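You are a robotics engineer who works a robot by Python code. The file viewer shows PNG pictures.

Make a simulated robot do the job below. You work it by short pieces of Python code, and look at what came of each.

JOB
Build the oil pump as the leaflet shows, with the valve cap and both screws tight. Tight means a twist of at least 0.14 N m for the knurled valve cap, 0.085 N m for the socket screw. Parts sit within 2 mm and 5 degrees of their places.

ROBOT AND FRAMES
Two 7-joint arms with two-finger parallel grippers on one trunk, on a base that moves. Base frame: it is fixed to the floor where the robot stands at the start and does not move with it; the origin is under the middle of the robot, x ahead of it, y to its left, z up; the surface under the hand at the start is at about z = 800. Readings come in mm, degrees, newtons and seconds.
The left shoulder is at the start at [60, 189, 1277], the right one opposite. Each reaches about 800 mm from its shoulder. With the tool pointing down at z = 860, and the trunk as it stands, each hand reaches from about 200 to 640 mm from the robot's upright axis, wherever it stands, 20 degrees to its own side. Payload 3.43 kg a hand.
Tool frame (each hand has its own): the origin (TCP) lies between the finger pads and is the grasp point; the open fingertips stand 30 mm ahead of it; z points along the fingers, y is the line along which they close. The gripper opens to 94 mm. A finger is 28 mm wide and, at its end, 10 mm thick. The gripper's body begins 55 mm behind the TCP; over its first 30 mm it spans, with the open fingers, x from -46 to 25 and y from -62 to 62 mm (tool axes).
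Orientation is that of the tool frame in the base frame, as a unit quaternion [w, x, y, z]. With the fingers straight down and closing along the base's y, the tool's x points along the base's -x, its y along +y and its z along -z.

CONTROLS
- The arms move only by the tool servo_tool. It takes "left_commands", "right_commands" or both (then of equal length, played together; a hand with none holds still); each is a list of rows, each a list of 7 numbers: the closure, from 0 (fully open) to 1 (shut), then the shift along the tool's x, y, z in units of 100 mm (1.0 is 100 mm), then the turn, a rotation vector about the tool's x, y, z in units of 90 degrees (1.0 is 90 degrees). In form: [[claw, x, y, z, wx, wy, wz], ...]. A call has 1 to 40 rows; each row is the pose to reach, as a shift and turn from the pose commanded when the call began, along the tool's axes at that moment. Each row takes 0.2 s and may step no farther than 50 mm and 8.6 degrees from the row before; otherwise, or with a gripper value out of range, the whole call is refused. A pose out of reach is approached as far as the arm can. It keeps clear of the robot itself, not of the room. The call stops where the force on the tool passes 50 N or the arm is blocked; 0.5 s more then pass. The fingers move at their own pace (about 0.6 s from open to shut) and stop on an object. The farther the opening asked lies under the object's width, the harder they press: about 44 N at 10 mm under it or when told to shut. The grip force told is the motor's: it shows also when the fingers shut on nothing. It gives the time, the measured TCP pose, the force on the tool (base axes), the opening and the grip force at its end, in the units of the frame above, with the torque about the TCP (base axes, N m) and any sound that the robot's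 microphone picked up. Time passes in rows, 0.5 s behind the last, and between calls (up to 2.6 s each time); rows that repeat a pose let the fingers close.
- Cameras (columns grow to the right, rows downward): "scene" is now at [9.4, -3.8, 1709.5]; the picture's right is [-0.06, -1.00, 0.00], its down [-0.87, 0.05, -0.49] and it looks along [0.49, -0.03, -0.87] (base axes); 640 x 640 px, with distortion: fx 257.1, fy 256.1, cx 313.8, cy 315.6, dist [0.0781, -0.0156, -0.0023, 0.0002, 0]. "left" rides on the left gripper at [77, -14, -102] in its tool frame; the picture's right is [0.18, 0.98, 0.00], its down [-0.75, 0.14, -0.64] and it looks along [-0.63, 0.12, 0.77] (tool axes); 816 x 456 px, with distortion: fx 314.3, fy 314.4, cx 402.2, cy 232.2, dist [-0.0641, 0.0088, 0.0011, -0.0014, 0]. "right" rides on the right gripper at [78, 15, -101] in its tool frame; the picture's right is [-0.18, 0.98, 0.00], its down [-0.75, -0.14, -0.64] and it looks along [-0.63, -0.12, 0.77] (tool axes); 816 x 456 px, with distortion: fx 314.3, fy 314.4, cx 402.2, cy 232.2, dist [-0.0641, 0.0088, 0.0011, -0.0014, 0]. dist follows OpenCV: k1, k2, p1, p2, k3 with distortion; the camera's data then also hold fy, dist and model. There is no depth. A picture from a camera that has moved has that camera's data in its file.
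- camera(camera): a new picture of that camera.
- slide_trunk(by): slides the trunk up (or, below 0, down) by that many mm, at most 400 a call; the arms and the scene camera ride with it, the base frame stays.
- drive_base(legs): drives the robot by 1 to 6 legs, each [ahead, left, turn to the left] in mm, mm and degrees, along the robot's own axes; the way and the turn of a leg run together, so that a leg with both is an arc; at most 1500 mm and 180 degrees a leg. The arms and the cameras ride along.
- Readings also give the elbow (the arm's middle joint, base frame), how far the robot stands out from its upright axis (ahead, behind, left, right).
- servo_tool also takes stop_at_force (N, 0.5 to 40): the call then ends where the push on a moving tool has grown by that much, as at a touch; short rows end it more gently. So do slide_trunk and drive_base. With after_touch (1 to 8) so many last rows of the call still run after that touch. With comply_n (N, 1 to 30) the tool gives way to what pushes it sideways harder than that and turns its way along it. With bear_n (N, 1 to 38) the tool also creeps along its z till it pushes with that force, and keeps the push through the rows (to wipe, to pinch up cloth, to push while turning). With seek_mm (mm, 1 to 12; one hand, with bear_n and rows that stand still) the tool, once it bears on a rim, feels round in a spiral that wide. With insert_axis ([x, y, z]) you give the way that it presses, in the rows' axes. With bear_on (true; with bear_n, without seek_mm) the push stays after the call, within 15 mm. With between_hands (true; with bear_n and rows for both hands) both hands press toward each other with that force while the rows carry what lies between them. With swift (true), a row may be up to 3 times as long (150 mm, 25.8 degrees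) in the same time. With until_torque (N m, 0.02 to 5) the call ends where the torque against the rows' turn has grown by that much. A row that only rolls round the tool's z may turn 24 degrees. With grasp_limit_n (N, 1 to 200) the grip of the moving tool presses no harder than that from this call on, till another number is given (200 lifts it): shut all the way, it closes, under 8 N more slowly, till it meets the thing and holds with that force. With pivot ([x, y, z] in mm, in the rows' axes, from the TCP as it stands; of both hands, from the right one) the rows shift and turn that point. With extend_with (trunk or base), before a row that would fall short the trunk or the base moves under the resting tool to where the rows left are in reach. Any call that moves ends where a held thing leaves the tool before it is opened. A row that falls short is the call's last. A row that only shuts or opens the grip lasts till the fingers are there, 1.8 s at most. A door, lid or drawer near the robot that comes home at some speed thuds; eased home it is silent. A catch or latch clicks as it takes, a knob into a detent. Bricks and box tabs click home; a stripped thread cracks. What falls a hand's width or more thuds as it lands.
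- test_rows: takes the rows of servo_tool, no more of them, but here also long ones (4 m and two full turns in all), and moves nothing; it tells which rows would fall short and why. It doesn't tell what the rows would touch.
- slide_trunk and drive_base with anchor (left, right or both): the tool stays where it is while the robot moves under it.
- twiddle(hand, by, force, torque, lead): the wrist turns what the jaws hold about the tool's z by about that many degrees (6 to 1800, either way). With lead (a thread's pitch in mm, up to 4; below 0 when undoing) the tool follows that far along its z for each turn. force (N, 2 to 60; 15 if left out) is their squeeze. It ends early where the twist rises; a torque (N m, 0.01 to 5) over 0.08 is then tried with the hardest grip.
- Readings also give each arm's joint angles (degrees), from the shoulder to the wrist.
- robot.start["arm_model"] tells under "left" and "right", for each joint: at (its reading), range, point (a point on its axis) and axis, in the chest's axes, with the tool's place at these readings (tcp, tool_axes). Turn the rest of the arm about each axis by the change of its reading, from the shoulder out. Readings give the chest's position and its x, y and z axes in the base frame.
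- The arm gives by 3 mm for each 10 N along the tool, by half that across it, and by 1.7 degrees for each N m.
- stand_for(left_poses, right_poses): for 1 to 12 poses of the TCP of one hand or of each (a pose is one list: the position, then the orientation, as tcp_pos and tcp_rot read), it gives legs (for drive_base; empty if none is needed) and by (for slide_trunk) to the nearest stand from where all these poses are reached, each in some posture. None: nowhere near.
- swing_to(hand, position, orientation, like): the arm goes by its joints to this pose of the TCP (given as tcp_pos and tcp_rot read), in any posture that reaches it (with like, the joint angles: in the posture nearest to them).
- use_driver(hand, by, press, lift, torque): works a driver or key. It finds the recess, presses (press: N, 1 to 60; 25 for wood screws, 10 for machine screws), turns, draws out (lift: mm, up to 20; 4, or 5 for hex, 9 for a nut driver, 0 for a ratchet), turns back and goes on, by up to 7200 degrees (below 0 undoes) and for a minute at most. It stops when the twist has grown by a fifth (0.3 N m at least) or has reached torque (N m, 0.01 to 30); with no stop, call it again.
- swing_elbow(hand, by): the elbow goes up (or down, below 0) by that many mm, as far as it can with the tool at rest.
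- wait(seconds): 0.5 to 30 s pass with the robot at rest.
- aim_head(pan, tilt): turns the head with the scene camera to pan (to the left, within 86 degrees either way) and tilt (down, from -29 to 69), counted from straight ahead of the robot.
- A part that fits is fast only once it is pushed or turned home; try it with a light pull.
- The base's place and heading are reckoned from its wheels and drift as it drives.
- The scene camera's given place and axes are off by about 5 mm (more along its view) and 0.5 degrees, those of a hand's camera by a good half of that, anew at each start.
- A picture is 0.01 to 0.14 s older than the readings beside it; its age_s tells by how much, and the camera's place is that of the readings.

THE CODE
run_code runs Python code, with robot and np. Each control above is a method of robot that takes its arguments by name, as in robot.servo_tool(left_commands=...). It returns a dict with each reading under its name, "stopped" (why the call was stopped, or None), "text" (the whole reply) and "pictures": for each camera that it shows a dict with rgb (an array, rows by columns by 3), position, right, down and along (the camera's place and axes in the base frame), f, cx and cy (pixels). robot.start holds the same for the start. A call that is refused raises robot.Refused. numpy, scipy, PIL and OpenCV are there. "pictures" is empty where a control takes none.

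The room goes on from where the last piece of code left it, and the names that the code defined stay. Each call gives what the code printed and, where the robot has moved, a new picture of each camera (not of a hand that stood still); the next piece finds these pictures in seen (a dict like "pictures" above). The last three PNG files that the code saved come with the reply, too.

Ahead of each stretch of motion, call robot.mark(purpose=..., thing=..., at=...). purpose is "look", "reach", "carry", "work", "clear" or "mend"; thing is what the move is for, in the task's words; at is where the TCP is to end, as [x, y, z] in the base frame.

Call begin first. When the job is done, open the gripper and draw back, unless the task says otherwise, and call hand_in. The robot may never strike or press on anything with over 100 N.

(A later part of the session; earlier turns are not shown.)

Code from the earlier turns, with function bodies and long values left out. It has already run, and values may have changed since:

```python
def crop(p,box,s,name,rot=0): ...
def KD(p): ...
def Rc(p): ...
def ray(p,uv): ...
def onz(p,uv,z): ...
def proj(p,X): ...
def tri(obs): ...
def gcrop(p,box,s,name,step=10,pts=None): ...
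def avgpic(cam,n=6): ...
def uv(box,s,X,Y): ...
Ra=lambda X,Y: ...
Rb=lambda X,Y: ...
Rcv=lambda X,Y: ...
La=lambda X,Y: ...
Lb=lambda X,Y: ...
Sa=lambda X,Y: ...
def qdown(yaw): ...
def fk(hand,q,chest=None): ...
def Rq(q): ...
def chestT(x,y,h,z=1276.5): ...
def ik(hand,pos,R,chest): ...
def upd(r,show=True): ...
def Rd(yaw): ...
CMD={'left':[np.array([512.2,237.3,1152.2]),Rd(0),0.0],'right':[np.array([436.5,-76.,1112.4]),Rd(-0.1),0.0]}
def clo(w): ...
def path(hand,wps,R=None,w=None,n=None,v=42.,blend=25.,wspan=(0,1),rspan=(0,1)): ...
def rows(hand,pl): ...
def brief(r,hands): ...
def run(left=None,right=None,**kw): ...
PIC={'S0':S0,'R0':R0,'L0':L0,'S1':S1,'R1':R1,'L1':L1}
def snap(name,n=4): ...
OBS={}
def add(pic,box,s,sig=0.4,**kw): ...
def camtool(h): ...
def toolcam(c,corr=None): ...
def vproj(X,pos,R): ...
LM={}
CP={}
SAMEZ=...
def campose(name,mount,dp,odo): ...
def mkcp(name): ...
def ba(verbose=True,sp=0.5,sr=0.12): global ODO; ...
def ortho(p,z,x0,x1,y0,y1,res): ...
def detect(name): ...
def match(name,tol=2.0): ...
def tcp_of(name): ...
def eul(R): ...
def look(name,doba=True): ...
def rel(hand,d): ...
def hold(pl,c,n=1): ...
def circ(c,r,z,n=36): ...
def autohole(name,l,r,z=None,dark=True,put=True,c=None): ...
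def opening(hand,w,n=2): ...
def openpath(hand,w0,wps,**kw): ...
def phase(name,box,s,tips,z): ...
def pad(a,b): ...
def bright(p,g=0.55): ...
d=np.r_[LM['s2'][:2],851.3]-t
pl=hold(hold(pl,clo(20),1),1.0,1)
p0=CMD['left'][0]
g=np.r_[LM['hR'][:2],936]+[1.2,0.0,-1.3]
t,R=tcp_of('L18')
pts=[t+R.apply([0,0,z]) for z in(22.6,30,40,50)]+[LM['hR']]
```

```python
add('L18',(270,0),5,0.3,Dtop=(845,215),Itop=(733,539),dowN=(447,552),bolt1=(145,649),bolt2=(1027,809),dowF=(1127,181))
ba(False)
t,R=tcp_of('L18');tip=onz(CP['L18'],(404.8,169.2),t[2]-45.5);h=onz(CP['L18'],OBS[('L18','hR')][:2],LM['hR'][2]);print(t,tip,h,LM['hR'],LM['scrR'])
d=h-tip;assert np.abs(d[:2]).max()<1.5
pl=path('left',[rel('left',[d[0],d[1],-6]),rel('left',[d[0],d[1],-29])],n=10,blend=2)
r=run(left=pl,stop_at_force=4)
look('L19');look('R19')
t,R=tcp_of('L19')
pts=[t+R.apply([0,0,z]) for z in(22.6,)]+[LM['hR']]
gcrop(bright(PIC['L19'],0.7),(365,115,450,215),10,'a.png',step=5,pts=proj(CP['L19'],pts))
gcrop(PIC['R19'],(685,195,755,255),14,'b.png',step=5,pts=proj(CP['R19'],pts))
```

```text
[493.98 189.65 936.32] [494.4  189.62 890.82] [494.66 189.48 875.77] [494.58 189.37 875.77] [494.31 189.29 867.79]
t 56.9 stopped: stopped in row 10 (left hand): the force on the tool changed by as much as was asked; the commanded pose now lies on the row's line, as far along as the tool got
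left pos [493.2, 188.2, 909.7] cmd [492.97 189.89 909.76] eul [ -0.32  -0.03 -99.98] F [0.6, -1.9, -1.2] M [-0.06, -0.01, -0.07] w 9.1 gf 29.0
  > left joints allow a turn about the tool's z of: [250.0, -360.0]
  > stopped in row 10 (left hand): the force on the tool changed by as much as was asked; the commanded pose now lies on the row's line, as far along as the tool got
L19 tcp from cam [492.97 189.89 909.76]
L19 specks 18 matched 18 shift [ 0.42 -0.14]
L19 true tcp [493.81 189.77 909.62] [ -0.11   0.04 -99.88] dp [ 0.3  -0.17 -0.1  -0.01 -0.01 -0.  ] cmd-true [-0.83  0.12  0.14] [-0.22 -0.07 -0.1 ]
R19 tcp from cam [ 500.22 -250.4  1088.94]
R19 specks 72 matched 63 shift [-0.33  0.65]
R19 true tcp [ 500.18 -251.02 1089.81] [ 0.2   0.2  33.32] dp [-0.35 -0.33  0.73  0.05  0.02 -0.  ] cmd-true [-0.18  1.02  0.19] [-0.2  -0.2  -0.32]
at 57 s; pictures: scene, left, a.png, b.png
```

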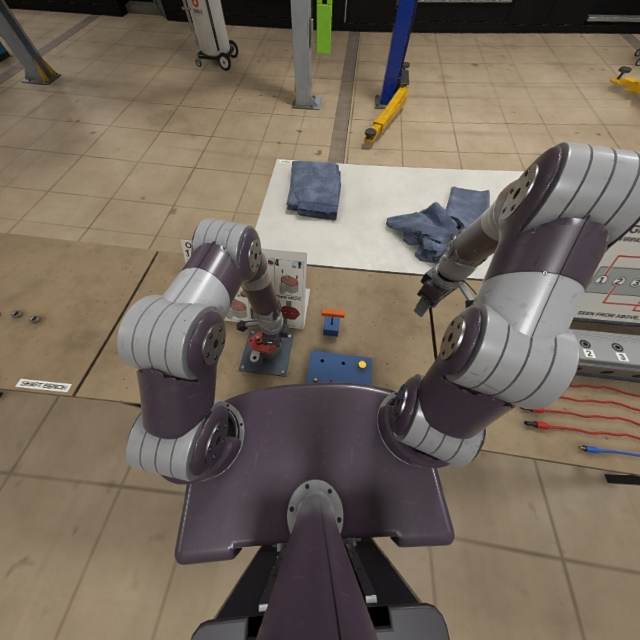

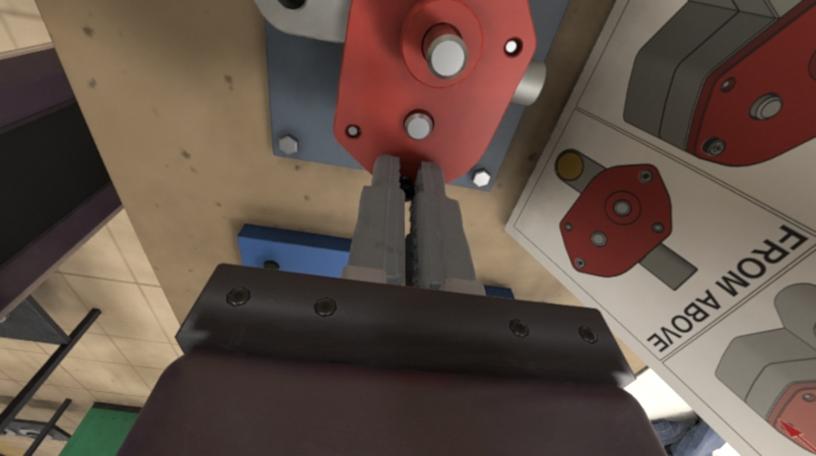

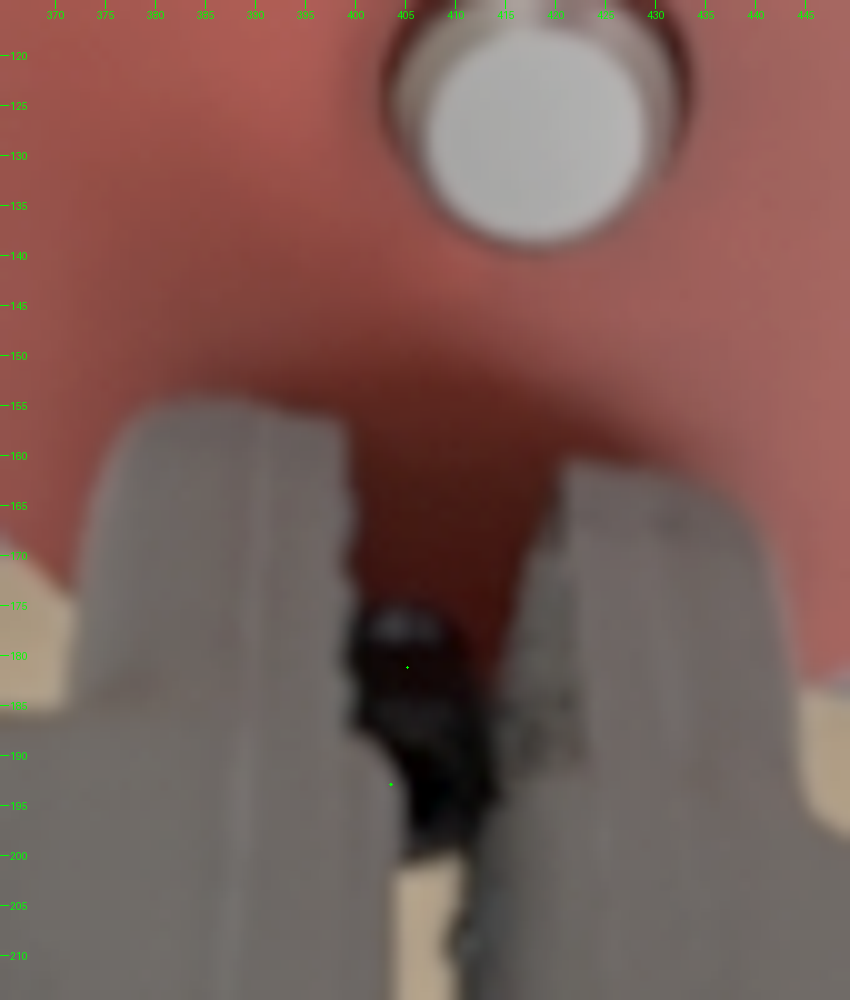

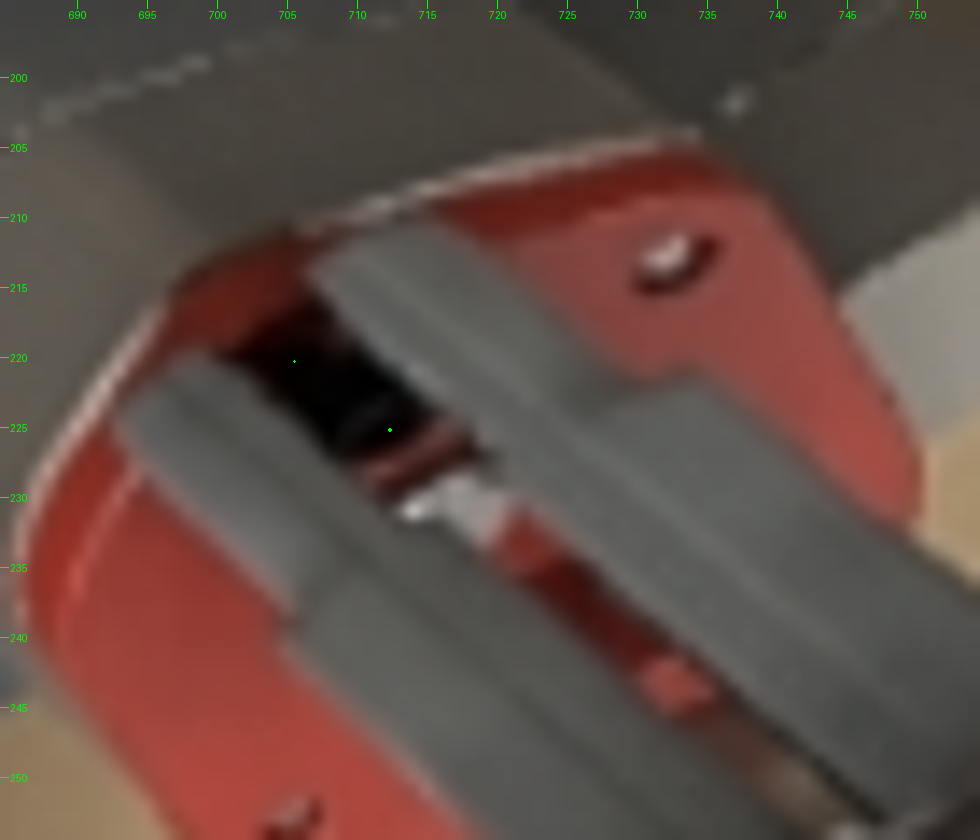

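```python
CMD['left'][0]=np.r_[pl[-1][0][:2],909.0];CMD['left'][1]=Rd(-100)
robot.mark(purpose='clear',thing='first socket screw',at=[494,189,940])
r=run(left=openpath('left',22,[rel('left',[0,0,30])],n=3))
look('L20');look('R20')
ax=np.array([0.178,0.984,0])
g=np.r_[LM['s1'][:2],872]+3*ax+[1.2,0.6,-1.3]
robot.mark(purpose='reach',thing='second socket screw',at=[348,-89,853])
r=run(left=path('left',[[g[0],g[1],925],g],blend=40))
look('L21')
gcrop(bright(PIC['L20'],0.7),(365,115,450,215),10,'a.png',step=5,pts=proj(CP['L20'],[LM['hR'],LM['hR']+[0,0,11.2]]))
gcrop(PIC['R20'],(685,195,755,255),14,'b.png',step=5,pts=proj(CP['R20'],[LM['hR'],LM['hR']+[0,0,11.2]]))
gcrop(bright(PIC['L21'],0.7),(365,115,450,215),10,'c.png',step=5,pts=proj(CP['L21'],[LM['s1']]))
```

```text
t 58.6 stopped: None
left pos [493.3, 189.2, 938.9] cmd [495.64 189.14 939.  ] eul [ -0.32  -0.03 -99.98] F [0.4, -0.4, 0.1] M [0.02, 0.02, 0.04] w 22.2 gf 0.1
  > left joints allow a turn about the tool's z of: [250.0, -260.0]
L20 tcp from cam [494.07 190.69 940.46]
L20 specks 20 matched 20 shift [0.8  0.43]
L20 true tcp [494.17 190.39 939.82] [ -0.14   0.07 -99.9 ] dp [-0.35 -0.42 -0.55  0.05 -0.13 -0.03] cmd-true [ 1.47 -1.25 -0.82] [ 0.14 -0.07 -0.1 ]
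R20 tcp from cam [ 500.22 -250.   1089.04]
R20 specks 66 matched 64 shift [-0.34  0.53]
R20 true tcp [ 500.13 -250.64 1089.84] [ 0.19  0.21 33.32] dp [-0.39 -0.32  0.67  0.05  0.02 -0.  ] cmd-true [-0.13  0.64  0.16] [-0.19 -0.21 -0.32]
t 61.6 stopped: None
left pos [348.1, -90.4, 870.8] cmd [349.01 -88.18 870.7 ] eul [ -0.34   0.13 -99.98] F [-0.6, 1.1, 0.1] M [0.01, -0.04, -0.03] w 22.2 gf 0.2
  > left joints allow a turn about the tool's z of: [130.0, -200.0]
L21 tcp from cam [348.4  -87.92 870.64]
L21 specks 26 matched 26 shift [0.05 0.1 ]
L21 true tcp [348.52 -87.73 870.99] [ -0.26   0.13 -99.99] dp [-0.01  0.22  0.33  0.01  0.03 -0.  ] cmd-true [ 0.49 -0.44 -0.29] [ 0.26 -0.13 -0.01]
at 62 s; pictures: scene, left, a.png, b.png, c.png
```

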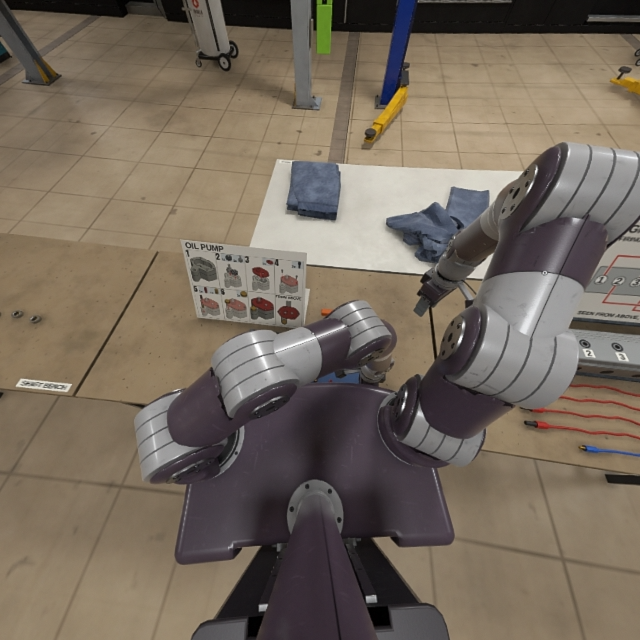

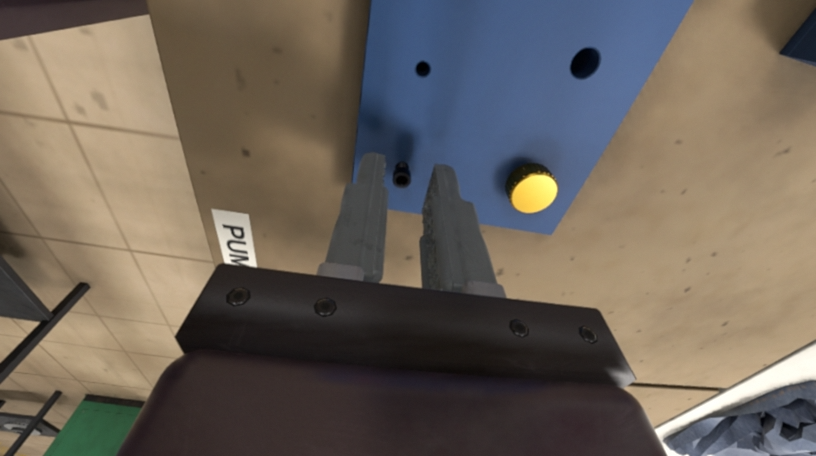

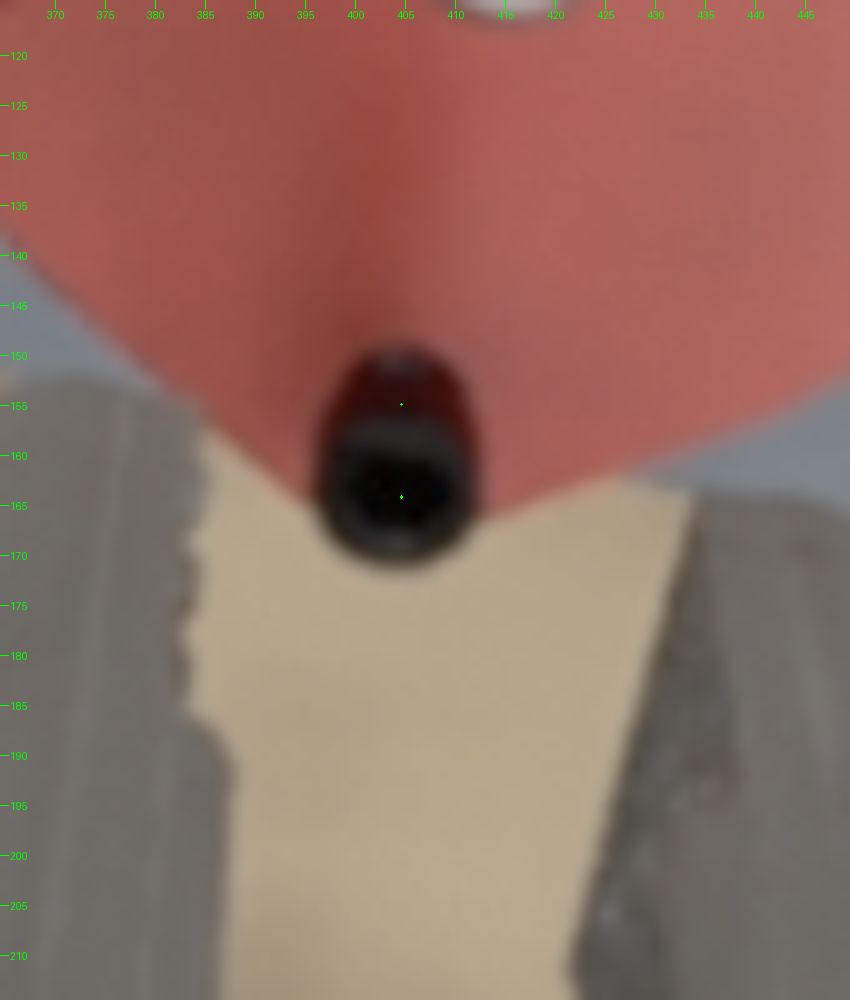

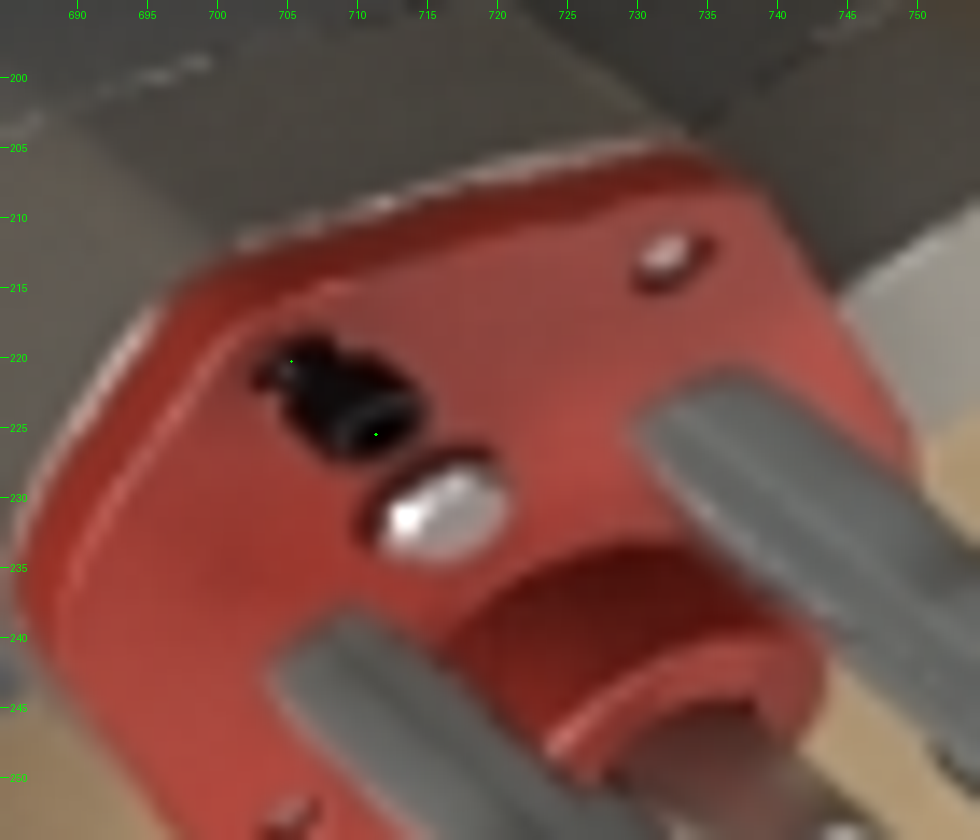

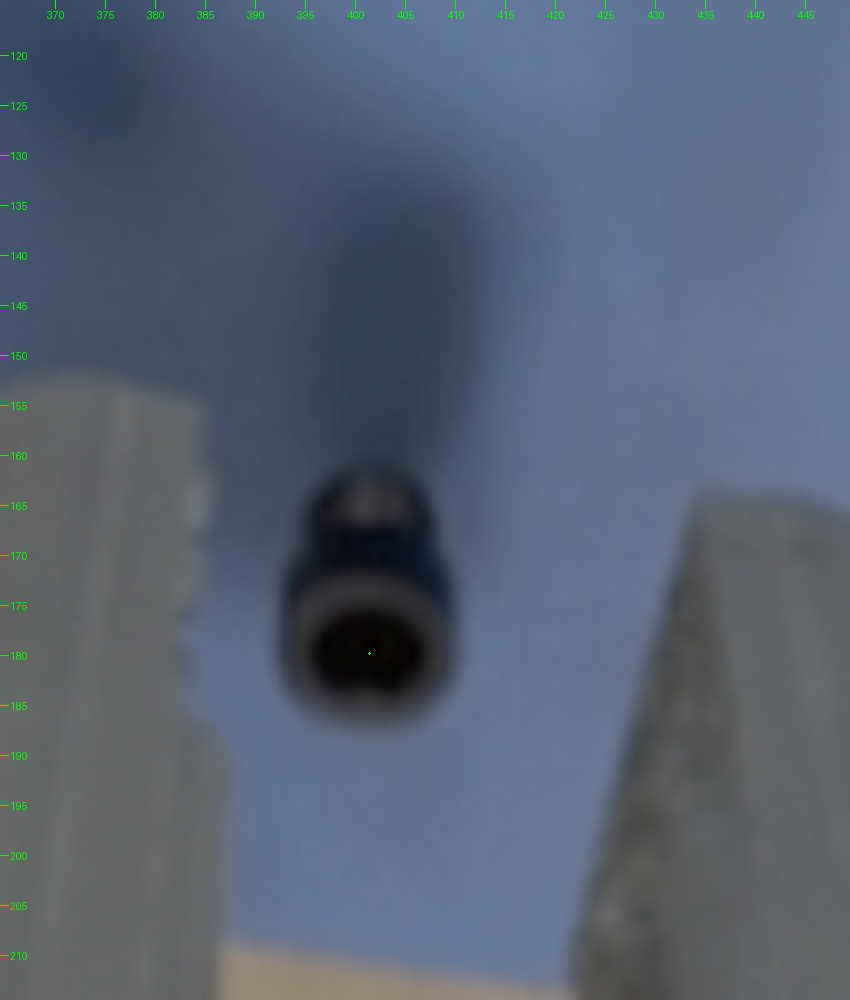

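```python
t,_=tcp_of('L21');s=onz(CP['L21'],uv((365,115),10,367,652),LM['s2'][2]);print(s,LM['s1'])
d=np.r_[s[:2],LM['s2'][2]+22.0]+3*ax-t
pl=path('left',[rel('left',d)],w=20,n=3);pl=hold(hold(pl,clo(20),1),1.0,1)
r=run(left=pl,grasp_limit_n=22)
look('L22')
assert 8.3<r['left_grip_width']<10
hL=onz(CP['L15'],OBS[('L15','hL')][:2],LM['hR'][2]);print(hL,LM['scrL'])
robot.mark(purpose='carry',thing='second socket screw',at=[511,285,910])
p0=CMD['left'][0];g=np.r_[LM['scrL'][:2],933]+3*ax+[1.2,-0.3,-1.0]
r=run(left=path('left',[[p0[0],p0[1],915],[480,200,990],[g[0],g[1],985],g],blend=30))
look('L23')
t,R=tcp_of('L23')
pts=[t+R.apply([-3,0,z]) for z in(22.6,30,40,45.5)]+[LM['scrL']+[0,0,8]]
gcrop(bright(PIC['L22'],0.7),(365,115,450,215),10,'a.png',step=5,pts=proj(CP['L22'],[LM['s1']]))
gcrop(bright(PIC['L23'],0.7),(365,115,450,215),10,'b.png',step=5,pts=proj(CP['L23'],pts))
```

```text
[347.13 -91.78 829.34] [347.27 -91.76 829.52]
t 63.2 stopped: None
left pos [347.1, -90.7, 852.7] cmd [348.15 -89.27 851.05] eul [ -0.16  -0.01 -99.82] F [-0.9, 0.6, -0.5] M [0.02, -0.01, 0.0] w 9.2 gf 26.1
  > left_mean force: [-0.04, -0.15, -0.09]
  > right_mean force: [-0.14, -0.21, -0.08]
  > left joints allow a turn about the tool's z of: [130.0, -200.0]
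L22 tcp from cam [345.68 -89.43 852.78]
L22 specks 22 matched 17 shift [-0.48  2.17]
L22 true tcp [346.48 -88.91 852.16] [ -0.09   0.02 -99.87] dp [ 0.75  0.49 -0.59  0.08  0.02  0.04] cmd-true [ 1.67 -0.36 -1.11] [ 0.09 -0.02 -0.13]
[511.22 281.87 875.79] [510.9  281.77 867.75]
t 67.4 stopped: None
left pos [510.7, 284.7, 932.2] cmd [512.64 284.42 932.  ] eul [ -0.07  -0.09 -99.82] F [-0.1, 0.1, -0.6] M [0.02, 0.01, 0.0] w 9.2 gf 25.9
  > left joints allow a turn about the tool's z of: [70.0, -270.0]
L23 tcp from cam [510.31 285.61 932.6 ]
L23 specks 20 matched 19 shift [ 0.15 -1.28]
L23 true tcp [510.6  285.26 933.  ] [ -0.02  -0.09 -99.82] dp [ 0.2  -0.32  0.38 -0.08 -0.02  0.09] cmd-true [ 2.03 -0.84 -1.  ] [ 0.02  0.09 -0.18]
at 67 s; pictures: scene, left, a.png, b.png
```

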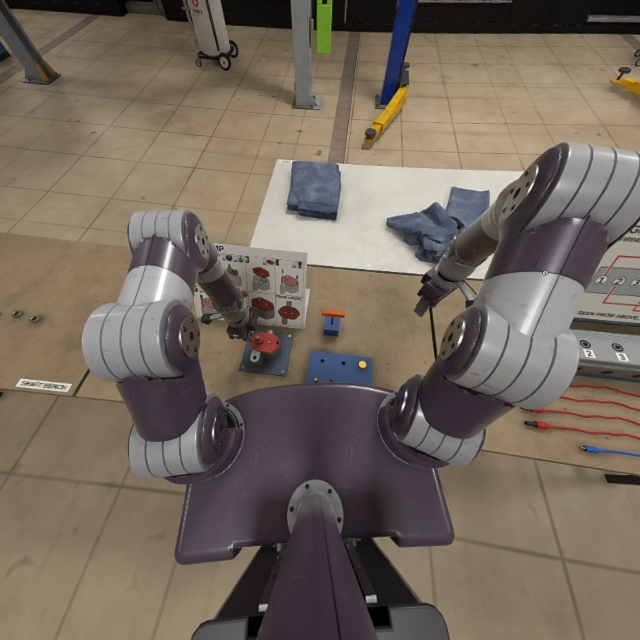

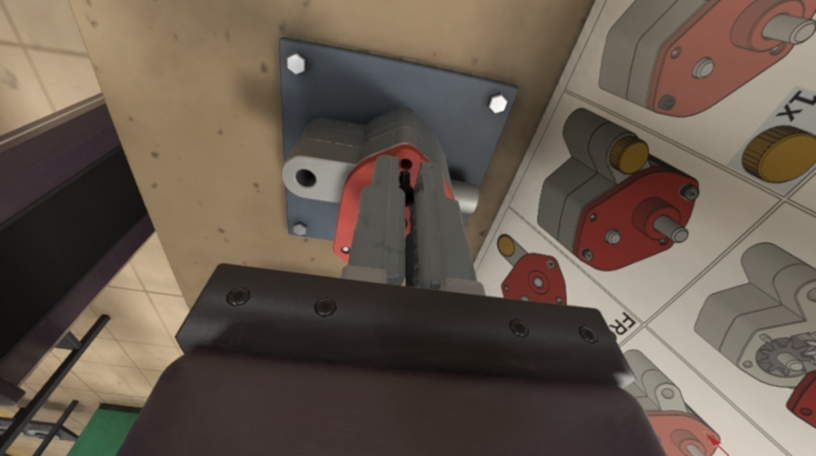

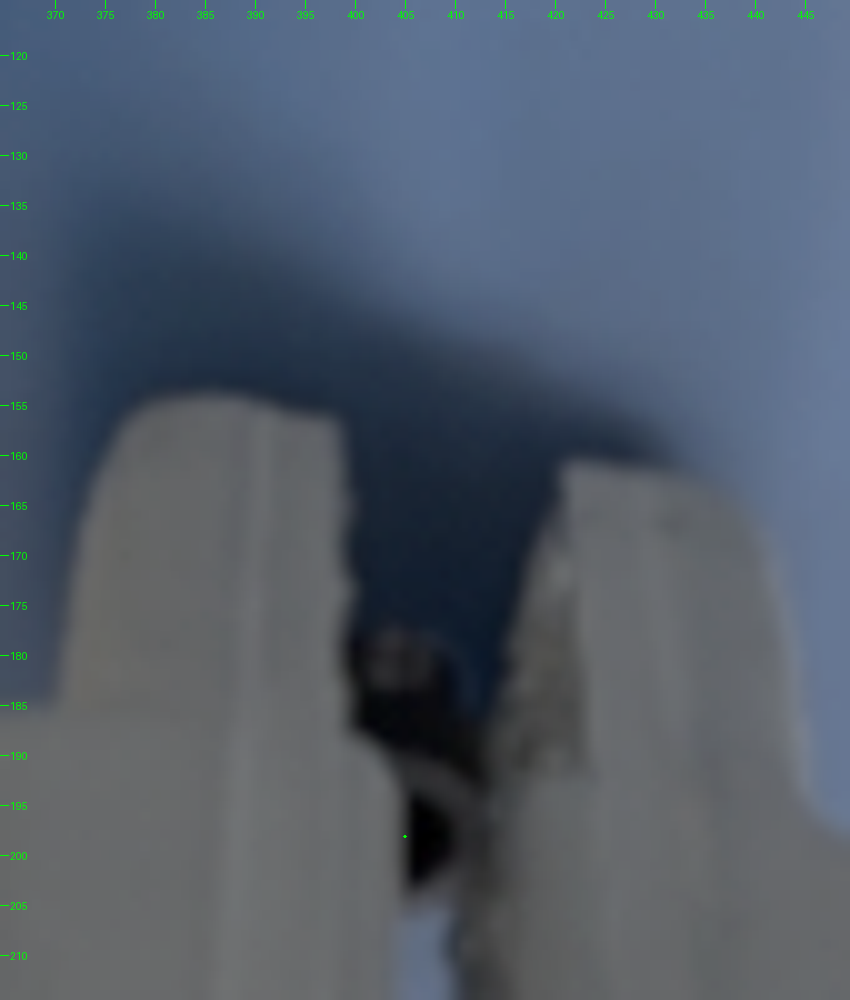

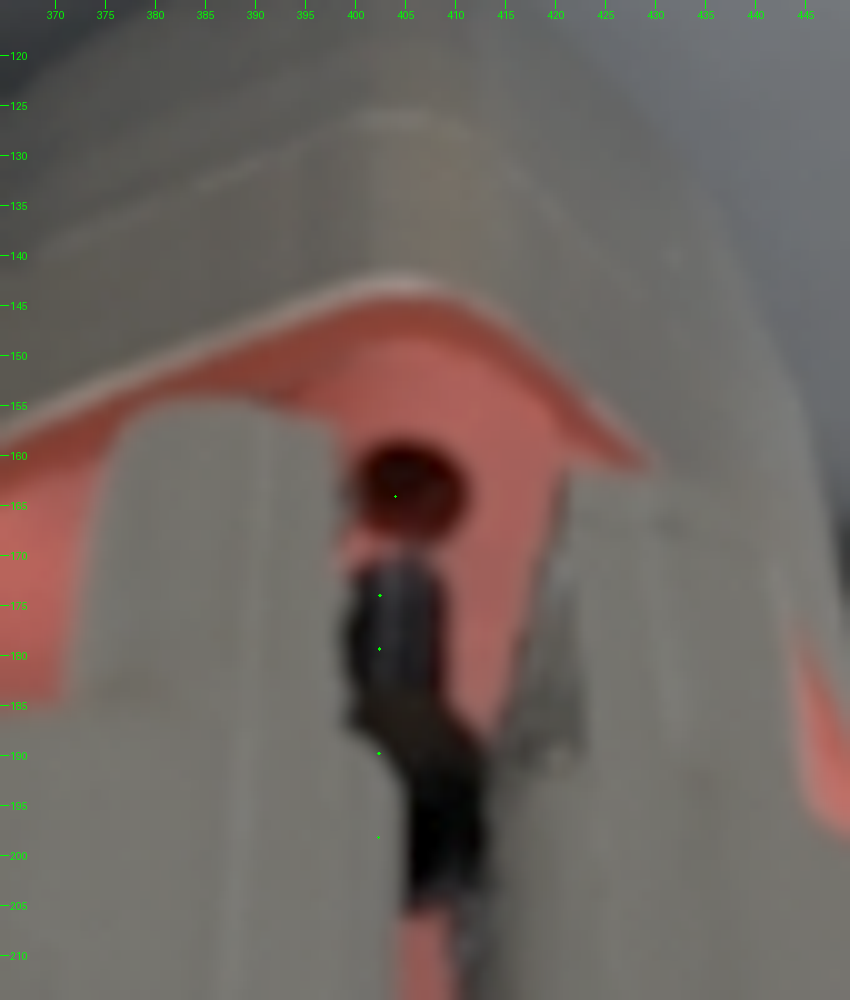

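```python
def runf(hand,pl,**kw):
    r=run(**{hand:pl},**kw)
    if r['stopped']:
        z=CMD[hand][0][2]-0.7;A=np.array([p[0] for p in pl]);o=np.argsort(A[:,2])
        CMD[hand][0]=np.array([np.interp(z,A[o,2],A[o,0]),np.interp(z,A[o,2],A[o,1]),z]);CMD[hand][1]=pl[int(np.abs(A[:,2]-z).argmin())][1]
    return r
add('L23',(365,115),10,0.2,hL=(406,493))
for l,r_ in(('valve',6.5),('bolt3',6.2),('bolt4',6.2)): autohole('L23',l,r_)
SAMEZ.append(('hL','hR'));ba(False)
t,R=tcp_of('L23');tip=onz(CP['L23'],(403.8,174.3),t[2]-45.5);h=onz(CP['L23'],OBS[('L23','hL')][:2],LM['hL'][2]);print(t,tip,h,LM['hL'],LM['scrL'])
d=h-tip;assert np.abs(d[:2]).max()<1.5
pl=path('left',[rel('left',[d[0],d[1],-5]),rel('left',[d[0],d[1],-25.5])],n=9,blend=2)
r=runf('left',pl,stop_at_force=4)
look('L24')
gcrop(bright(PIC['L24'],0.7),(365,115,450,215),10,'a.png',step=5,pts=proj(CP['L24'],[LM['hL']]))
```

```text
L23 valve centre [450.71 267.72 867.62] r 6.18
L23 bolt3 centre [439.11 320.27 810.3 ] r 5.75
L23 bolt4 centre [576.82 295.48 810.31] r 5.81
[510.45 285.19 933.1 ] [510.64 282.02 887.6 ] [511.38 281.89 875.64] [511.37 281.88 875.64] [510.93 281.82 867.66]
t 69.8 stopped: stopped in row 9 (left hand): the force on the tool changed by as much as was asked; the commanded pose now lies on the row's line, as far along as the tool got
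left pos [510.0, 284.5, 908.4] cmd [510.71 284.91 908.7 ] eul [ -0.07  -0.09 -99.82] F [0.3, 0.5, -0.2] M [0.01, 0.04, 0.01] w 9.1 gf 25.8
  > left joints allow a turn about the tool's z of: [70.0, -360.0]
  > stopped in row 9 (left hand): the force on the tool changed by as much as was asked; the commanded pose now lies on the row's line, as far along as the tool got
L24 tcp from cam [510.71 284.91 908.7 ]
L24 specks 18 matched 17 shift [ 1.06 -0.59]
L24 true tcp [510.96 284.89 908.71] [ -0.08  -0.04 -99.85] dp [ 0.29 -0.11  0.08 -0.02 -0.08  0.15] cmd-true [ 2.41 -0.6  -0.71] [ 0.08  0.04 -0.15]
at 70 s; pictures: scene, left, a.png
```

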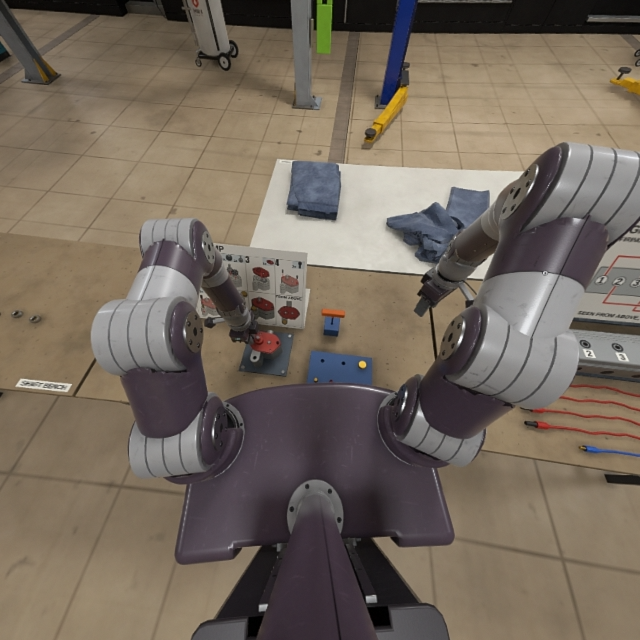

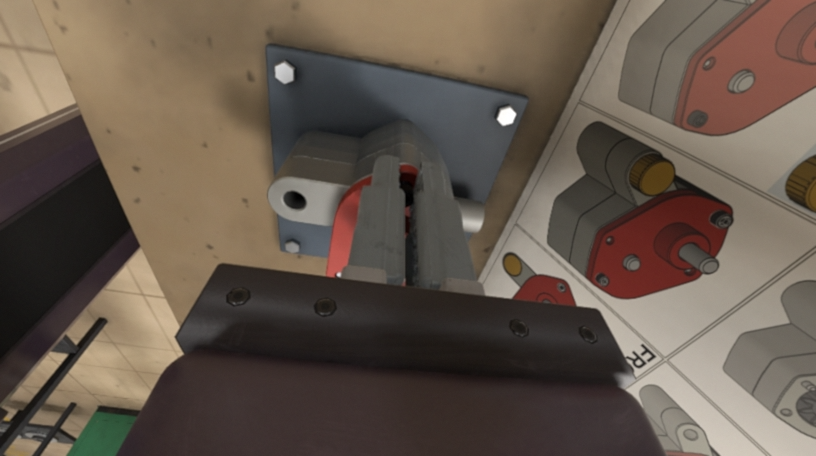

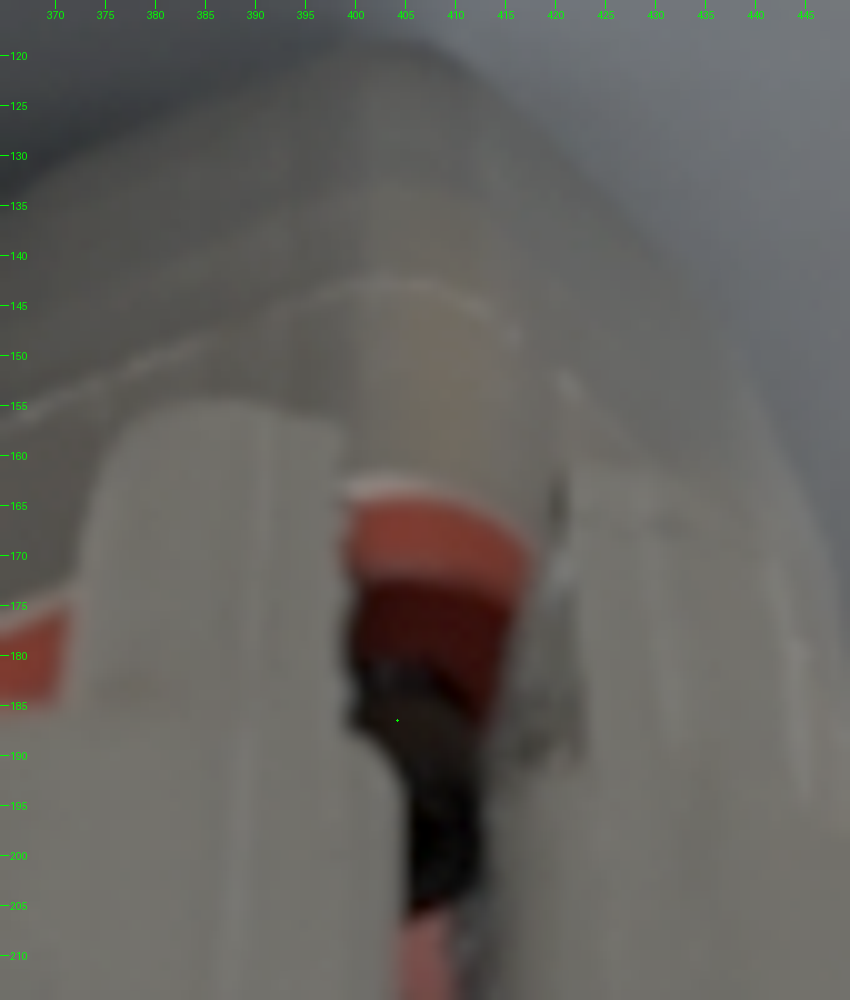

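```python
robot.mark(purpose='clear',thing='second socket screw',at=[511,285,965])
r=run(left=openpath('left',22,[rel('left',[0,0,57])],n=4,w=30))
look('L25')
H=np.mean([LM[k] for k in('hNR','hFR','hNL','hFL')],0);print(H,LM['keyhole'])
g=np.r_[LM['keyhole'][:2],980]+[1.8,-0.3,-1.0]
robot.mark(purpose='reach',thing='T-handle hex key',at=[576,-7,927])
r=run(left=path('left',[[540,170,1000],[g[0]-4,g[1]+25,1000],g],w=40,blend=60))
look('L26');look('R26')
gcrop(bright(PIC['L25'],0.7),(365,115,450,235),8,'a.png',step=5,pts=proj(CP['L25'],[LM['hL'],LM['hL']+[0,0,10.5]]))
gcrop(PIC['L26'],(320,70,490,270),5,'b.png',pts=proj(CP['L26'],[LM[k] for k in('hNR','hFR','hNL','hFL','keyhole')]))
gcrop(PIC['R26'],(500,155,610,260),9,'c.png',pts=proj(CP['R26'],[LM['keyhole']+[0,0,z] for z in(0,20,40,60)]))
```

```text
t 71.7 stopped: None
left pos [512.9, 283.5, 965.4] cmd [513.37 284.3  965.  ] eul [ -0.16  -0.01 -99.82] F [0.0, -0.2, -0.2] M [0.04, -0.01, 0.0] w 30.3 gf 0.1
  > left joints allow a turn about the tool's z of: [70.0, -270.0]
L25 tcp from cam [510.58 285.57 966.48]
L25 specks 20 matched 20 shift [ 1.88 -0.05]
L25 true tcp [511.41 285.12 966.21] [  0.05  -0.02 -99.82] dp [ 0.46 -0.37 -0.33 -0.   -0.16  0.01] cmd-true [ 1.96 -0.82 -1.21] [-0.05  0.02 -0.18]
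[576.19  -6.74 933.59] [575.71  -6.27 848.  ]
t 74.2 stopped: None
left pos [575.8, -9.4, 979.5] cmd [577.51  -6.57 979.  ] eul [ -0.18   0.15 -99.82] F [0.2, 0.0, 0.4] M [-0.01, 0.0, 0.0] w 38.7 gf 0.0
  > left joints allow a turn about the tool's z of: [100.0, -230.0]
L26 tcp from cam [574.6   -6.55 980.46]
L26 specks 43 matched 41 shift [2.16 0.31]
L26 true tcp [575.7   -6.94 980.22] [ -0.08   0.13 -99.94] dp [ 1.1  -0.33 -0.28  0.07 -0.12  0.05] cmd-true [ 1.81  0.37 -1.22] [ 0.08 -0.13 -0.06]
R26 tcp from cam [ 500.02 -251.04 1089.9 ]
R26 specks 75 matched 75 shift [-0.7   0.57]
R26 true tcp [ 499.91 -250.97 1089.88] [ 0.18  0.18 33.33] dp [-0.27  0.43 -0.03  0.01  0.03  0.02] cmd-true [0.09 0.97 0.12] [-0.18 -0.18 -0.33]
at 74 s; pictures: scene, left, a.png, b.png, c.png
```

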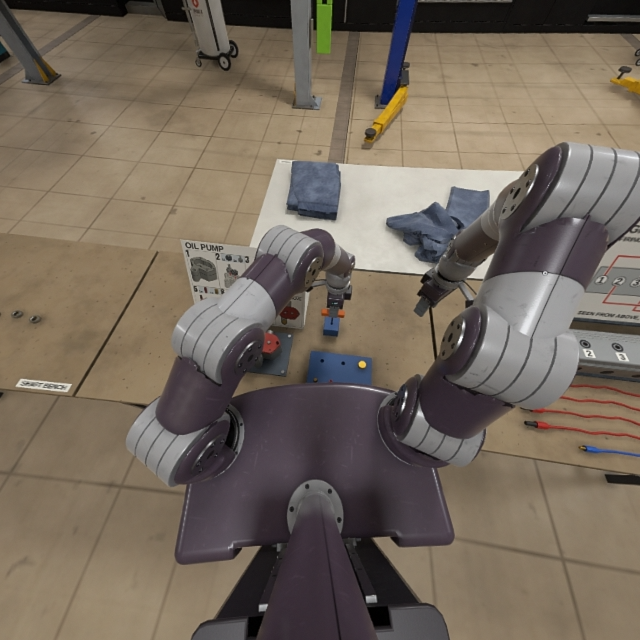

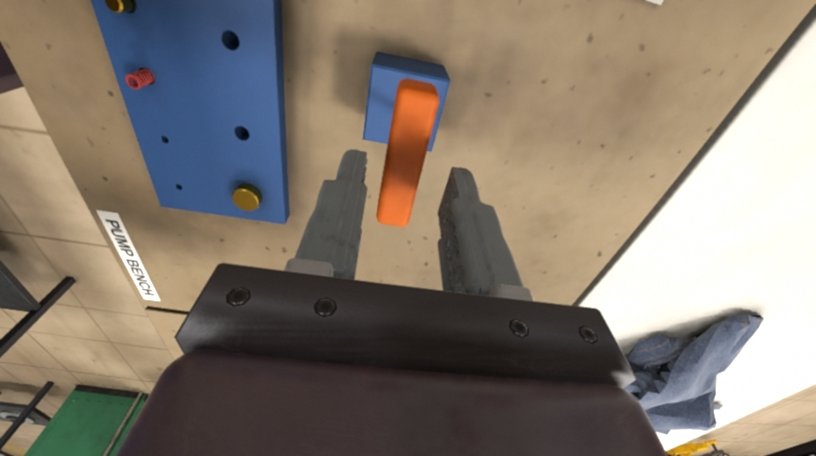

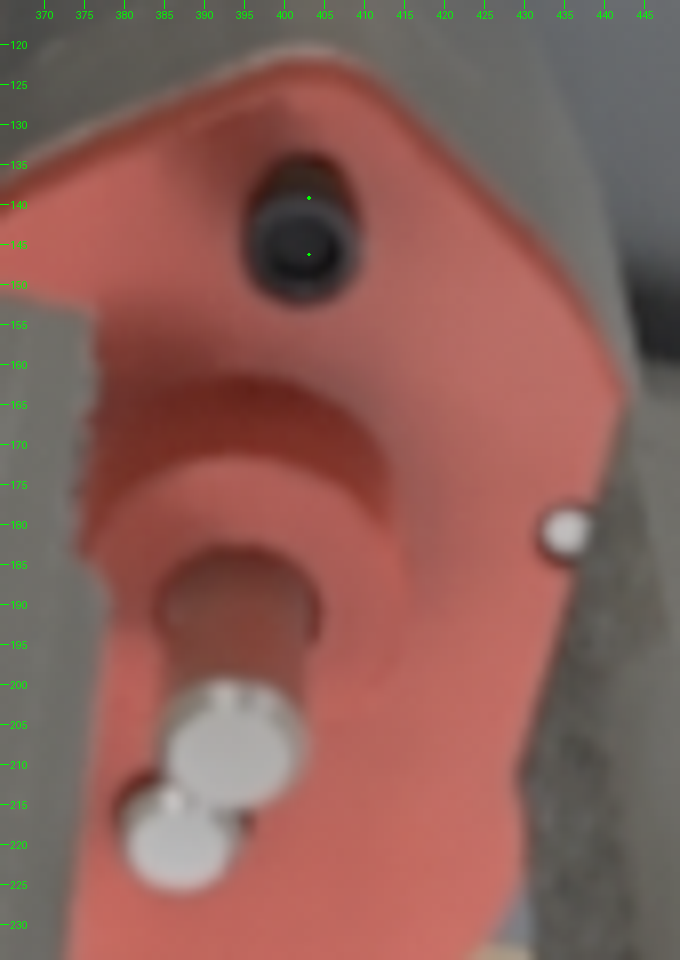

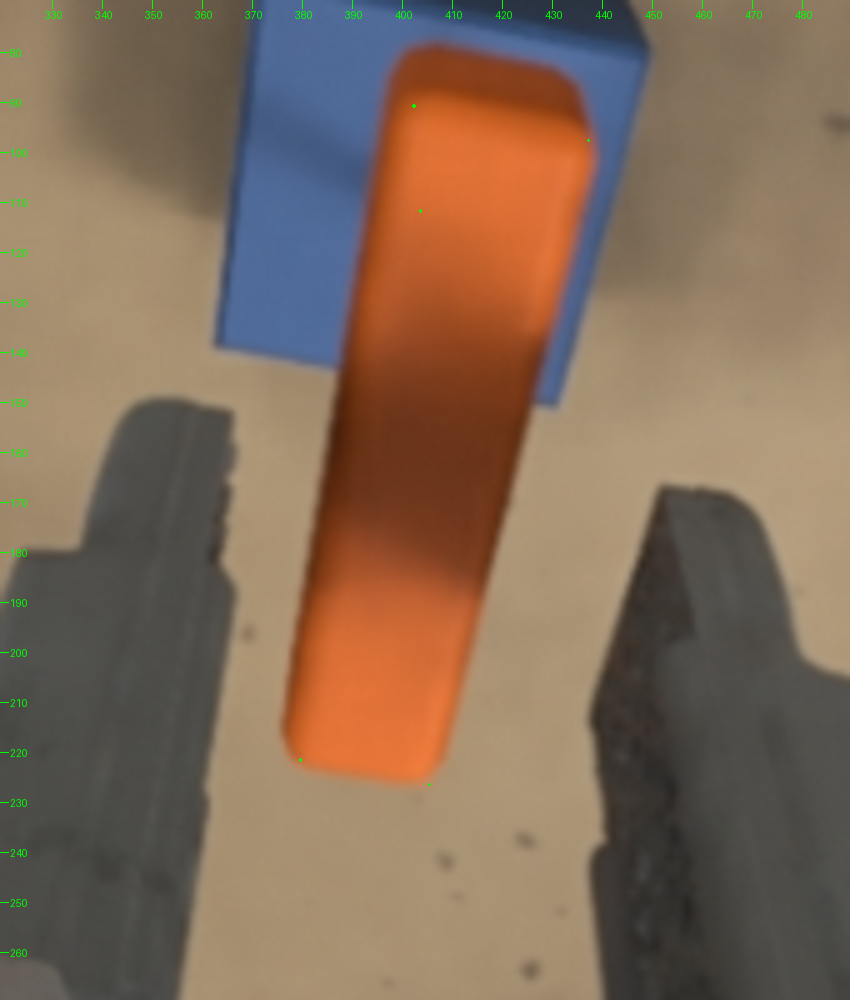

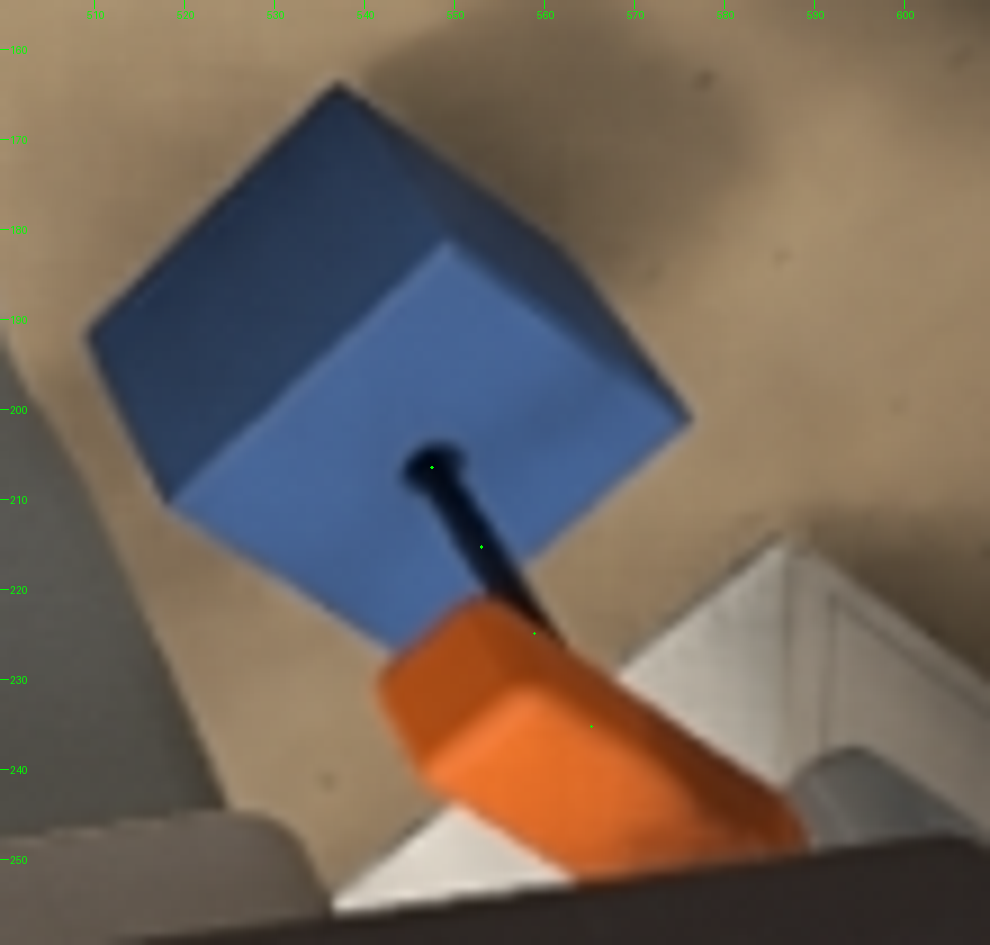

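```python
t,R=tcp_of('L26')
E={k:R.inv().apply(onz(CP['L26'],uv((320,70),5,*x),z)-t) for k,x,z in(('l1',(381,130),917),('l2',(283,720),917),('r1',(597,165),931.5),('r2',(448,745),931.5),('far',(355,778),932),('near',(500,108),932),('nearbot',(490,52),915))}
print(E)
d=np.r_[(LM['keyhole'][:2]+H[:2])/2,924.5]-t;print(d)
pl=path('left',[rel('left',d)],w=32,n=5);pl=hold(hold(pl,clo(32),1),1.0,1)
r=run(left=pl,grasp_limit_n=200)
look('L27');look('R27')
t,R=tcp_of('L27')
pts=[t+R.apply([0,0,z]) for z in(40,60,t[2]-848)]
gcrop(PIC['L27'],(340,60,490,270),5,'b.png',pts=proj(CP['L27'],pts+[t+R.apply([0,0,120])]))
gcrop(PIC['R27'],(500,155,610,260),9,'c.png',pts=proj(CP['R27'],pts))
```

```text
{'l1': array([31.21, -9.7 , 63.28]), 'l2': array([-44.87,  -9.85,  63.12]), 'r1': array([36.07, 10.34, 48.76]), 'r2': array([-34.  ,   9.85,  48.61]), 'far': array([-40.73,  -0.46,  48.11]), 'near': array([39.58,  0.24, 48.28]), 'nearbot': array([40.16, -0.21, 65.29])}
[  0.19   0.47 -55.7 ]
t 76.0 stopped: None
left pos [576.5, -7.1, 924.2] cmd [577.7  -6.1 923.3] eul [ -0.25   0.06 -99.82] F [-0.4, -0.3, -0.3] M [0.03, -0.01, 0.03] w 23.8 gf 44.1
  > left_mean force: [0.0, -0.16, -0.1]
  > right_mean force: [-0.29, 0.11, -0.51]
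  > left joints allow a turn about the tool's z of: [100.0, -230.0]
L27 tcp from cam [577.55  -6.28 924.86]
L27 specks 30 matched 30 shift [-0.15 -0.07]
L27 true tcp [576.92  -6.34 924.64] [ -0.24   0.08 -99.97] dp [-0.45 -0.09 -0.19 -0.01 -0.04  0.02] cmd-true [ 0.77  0.24 -1.34] [ 0.24 -0.08 -0.03]
R27 tcp from cam [ 499.92 -251.2  1089.74]
R27 specks 74 matched 73 shift [-0.6   0.56]
R27 true tcp [ 500.11 -251.05 1089.84] [ 0.2   0.19 33.32] dp [-0.14  0.43 -0.06  0.01  0.04  0.02] cmd-true [-0.11  1.05  0.16] [-0.2  -0.19 -0.32]
at 76 s; pictures: scene, left, b.png, c.png
```

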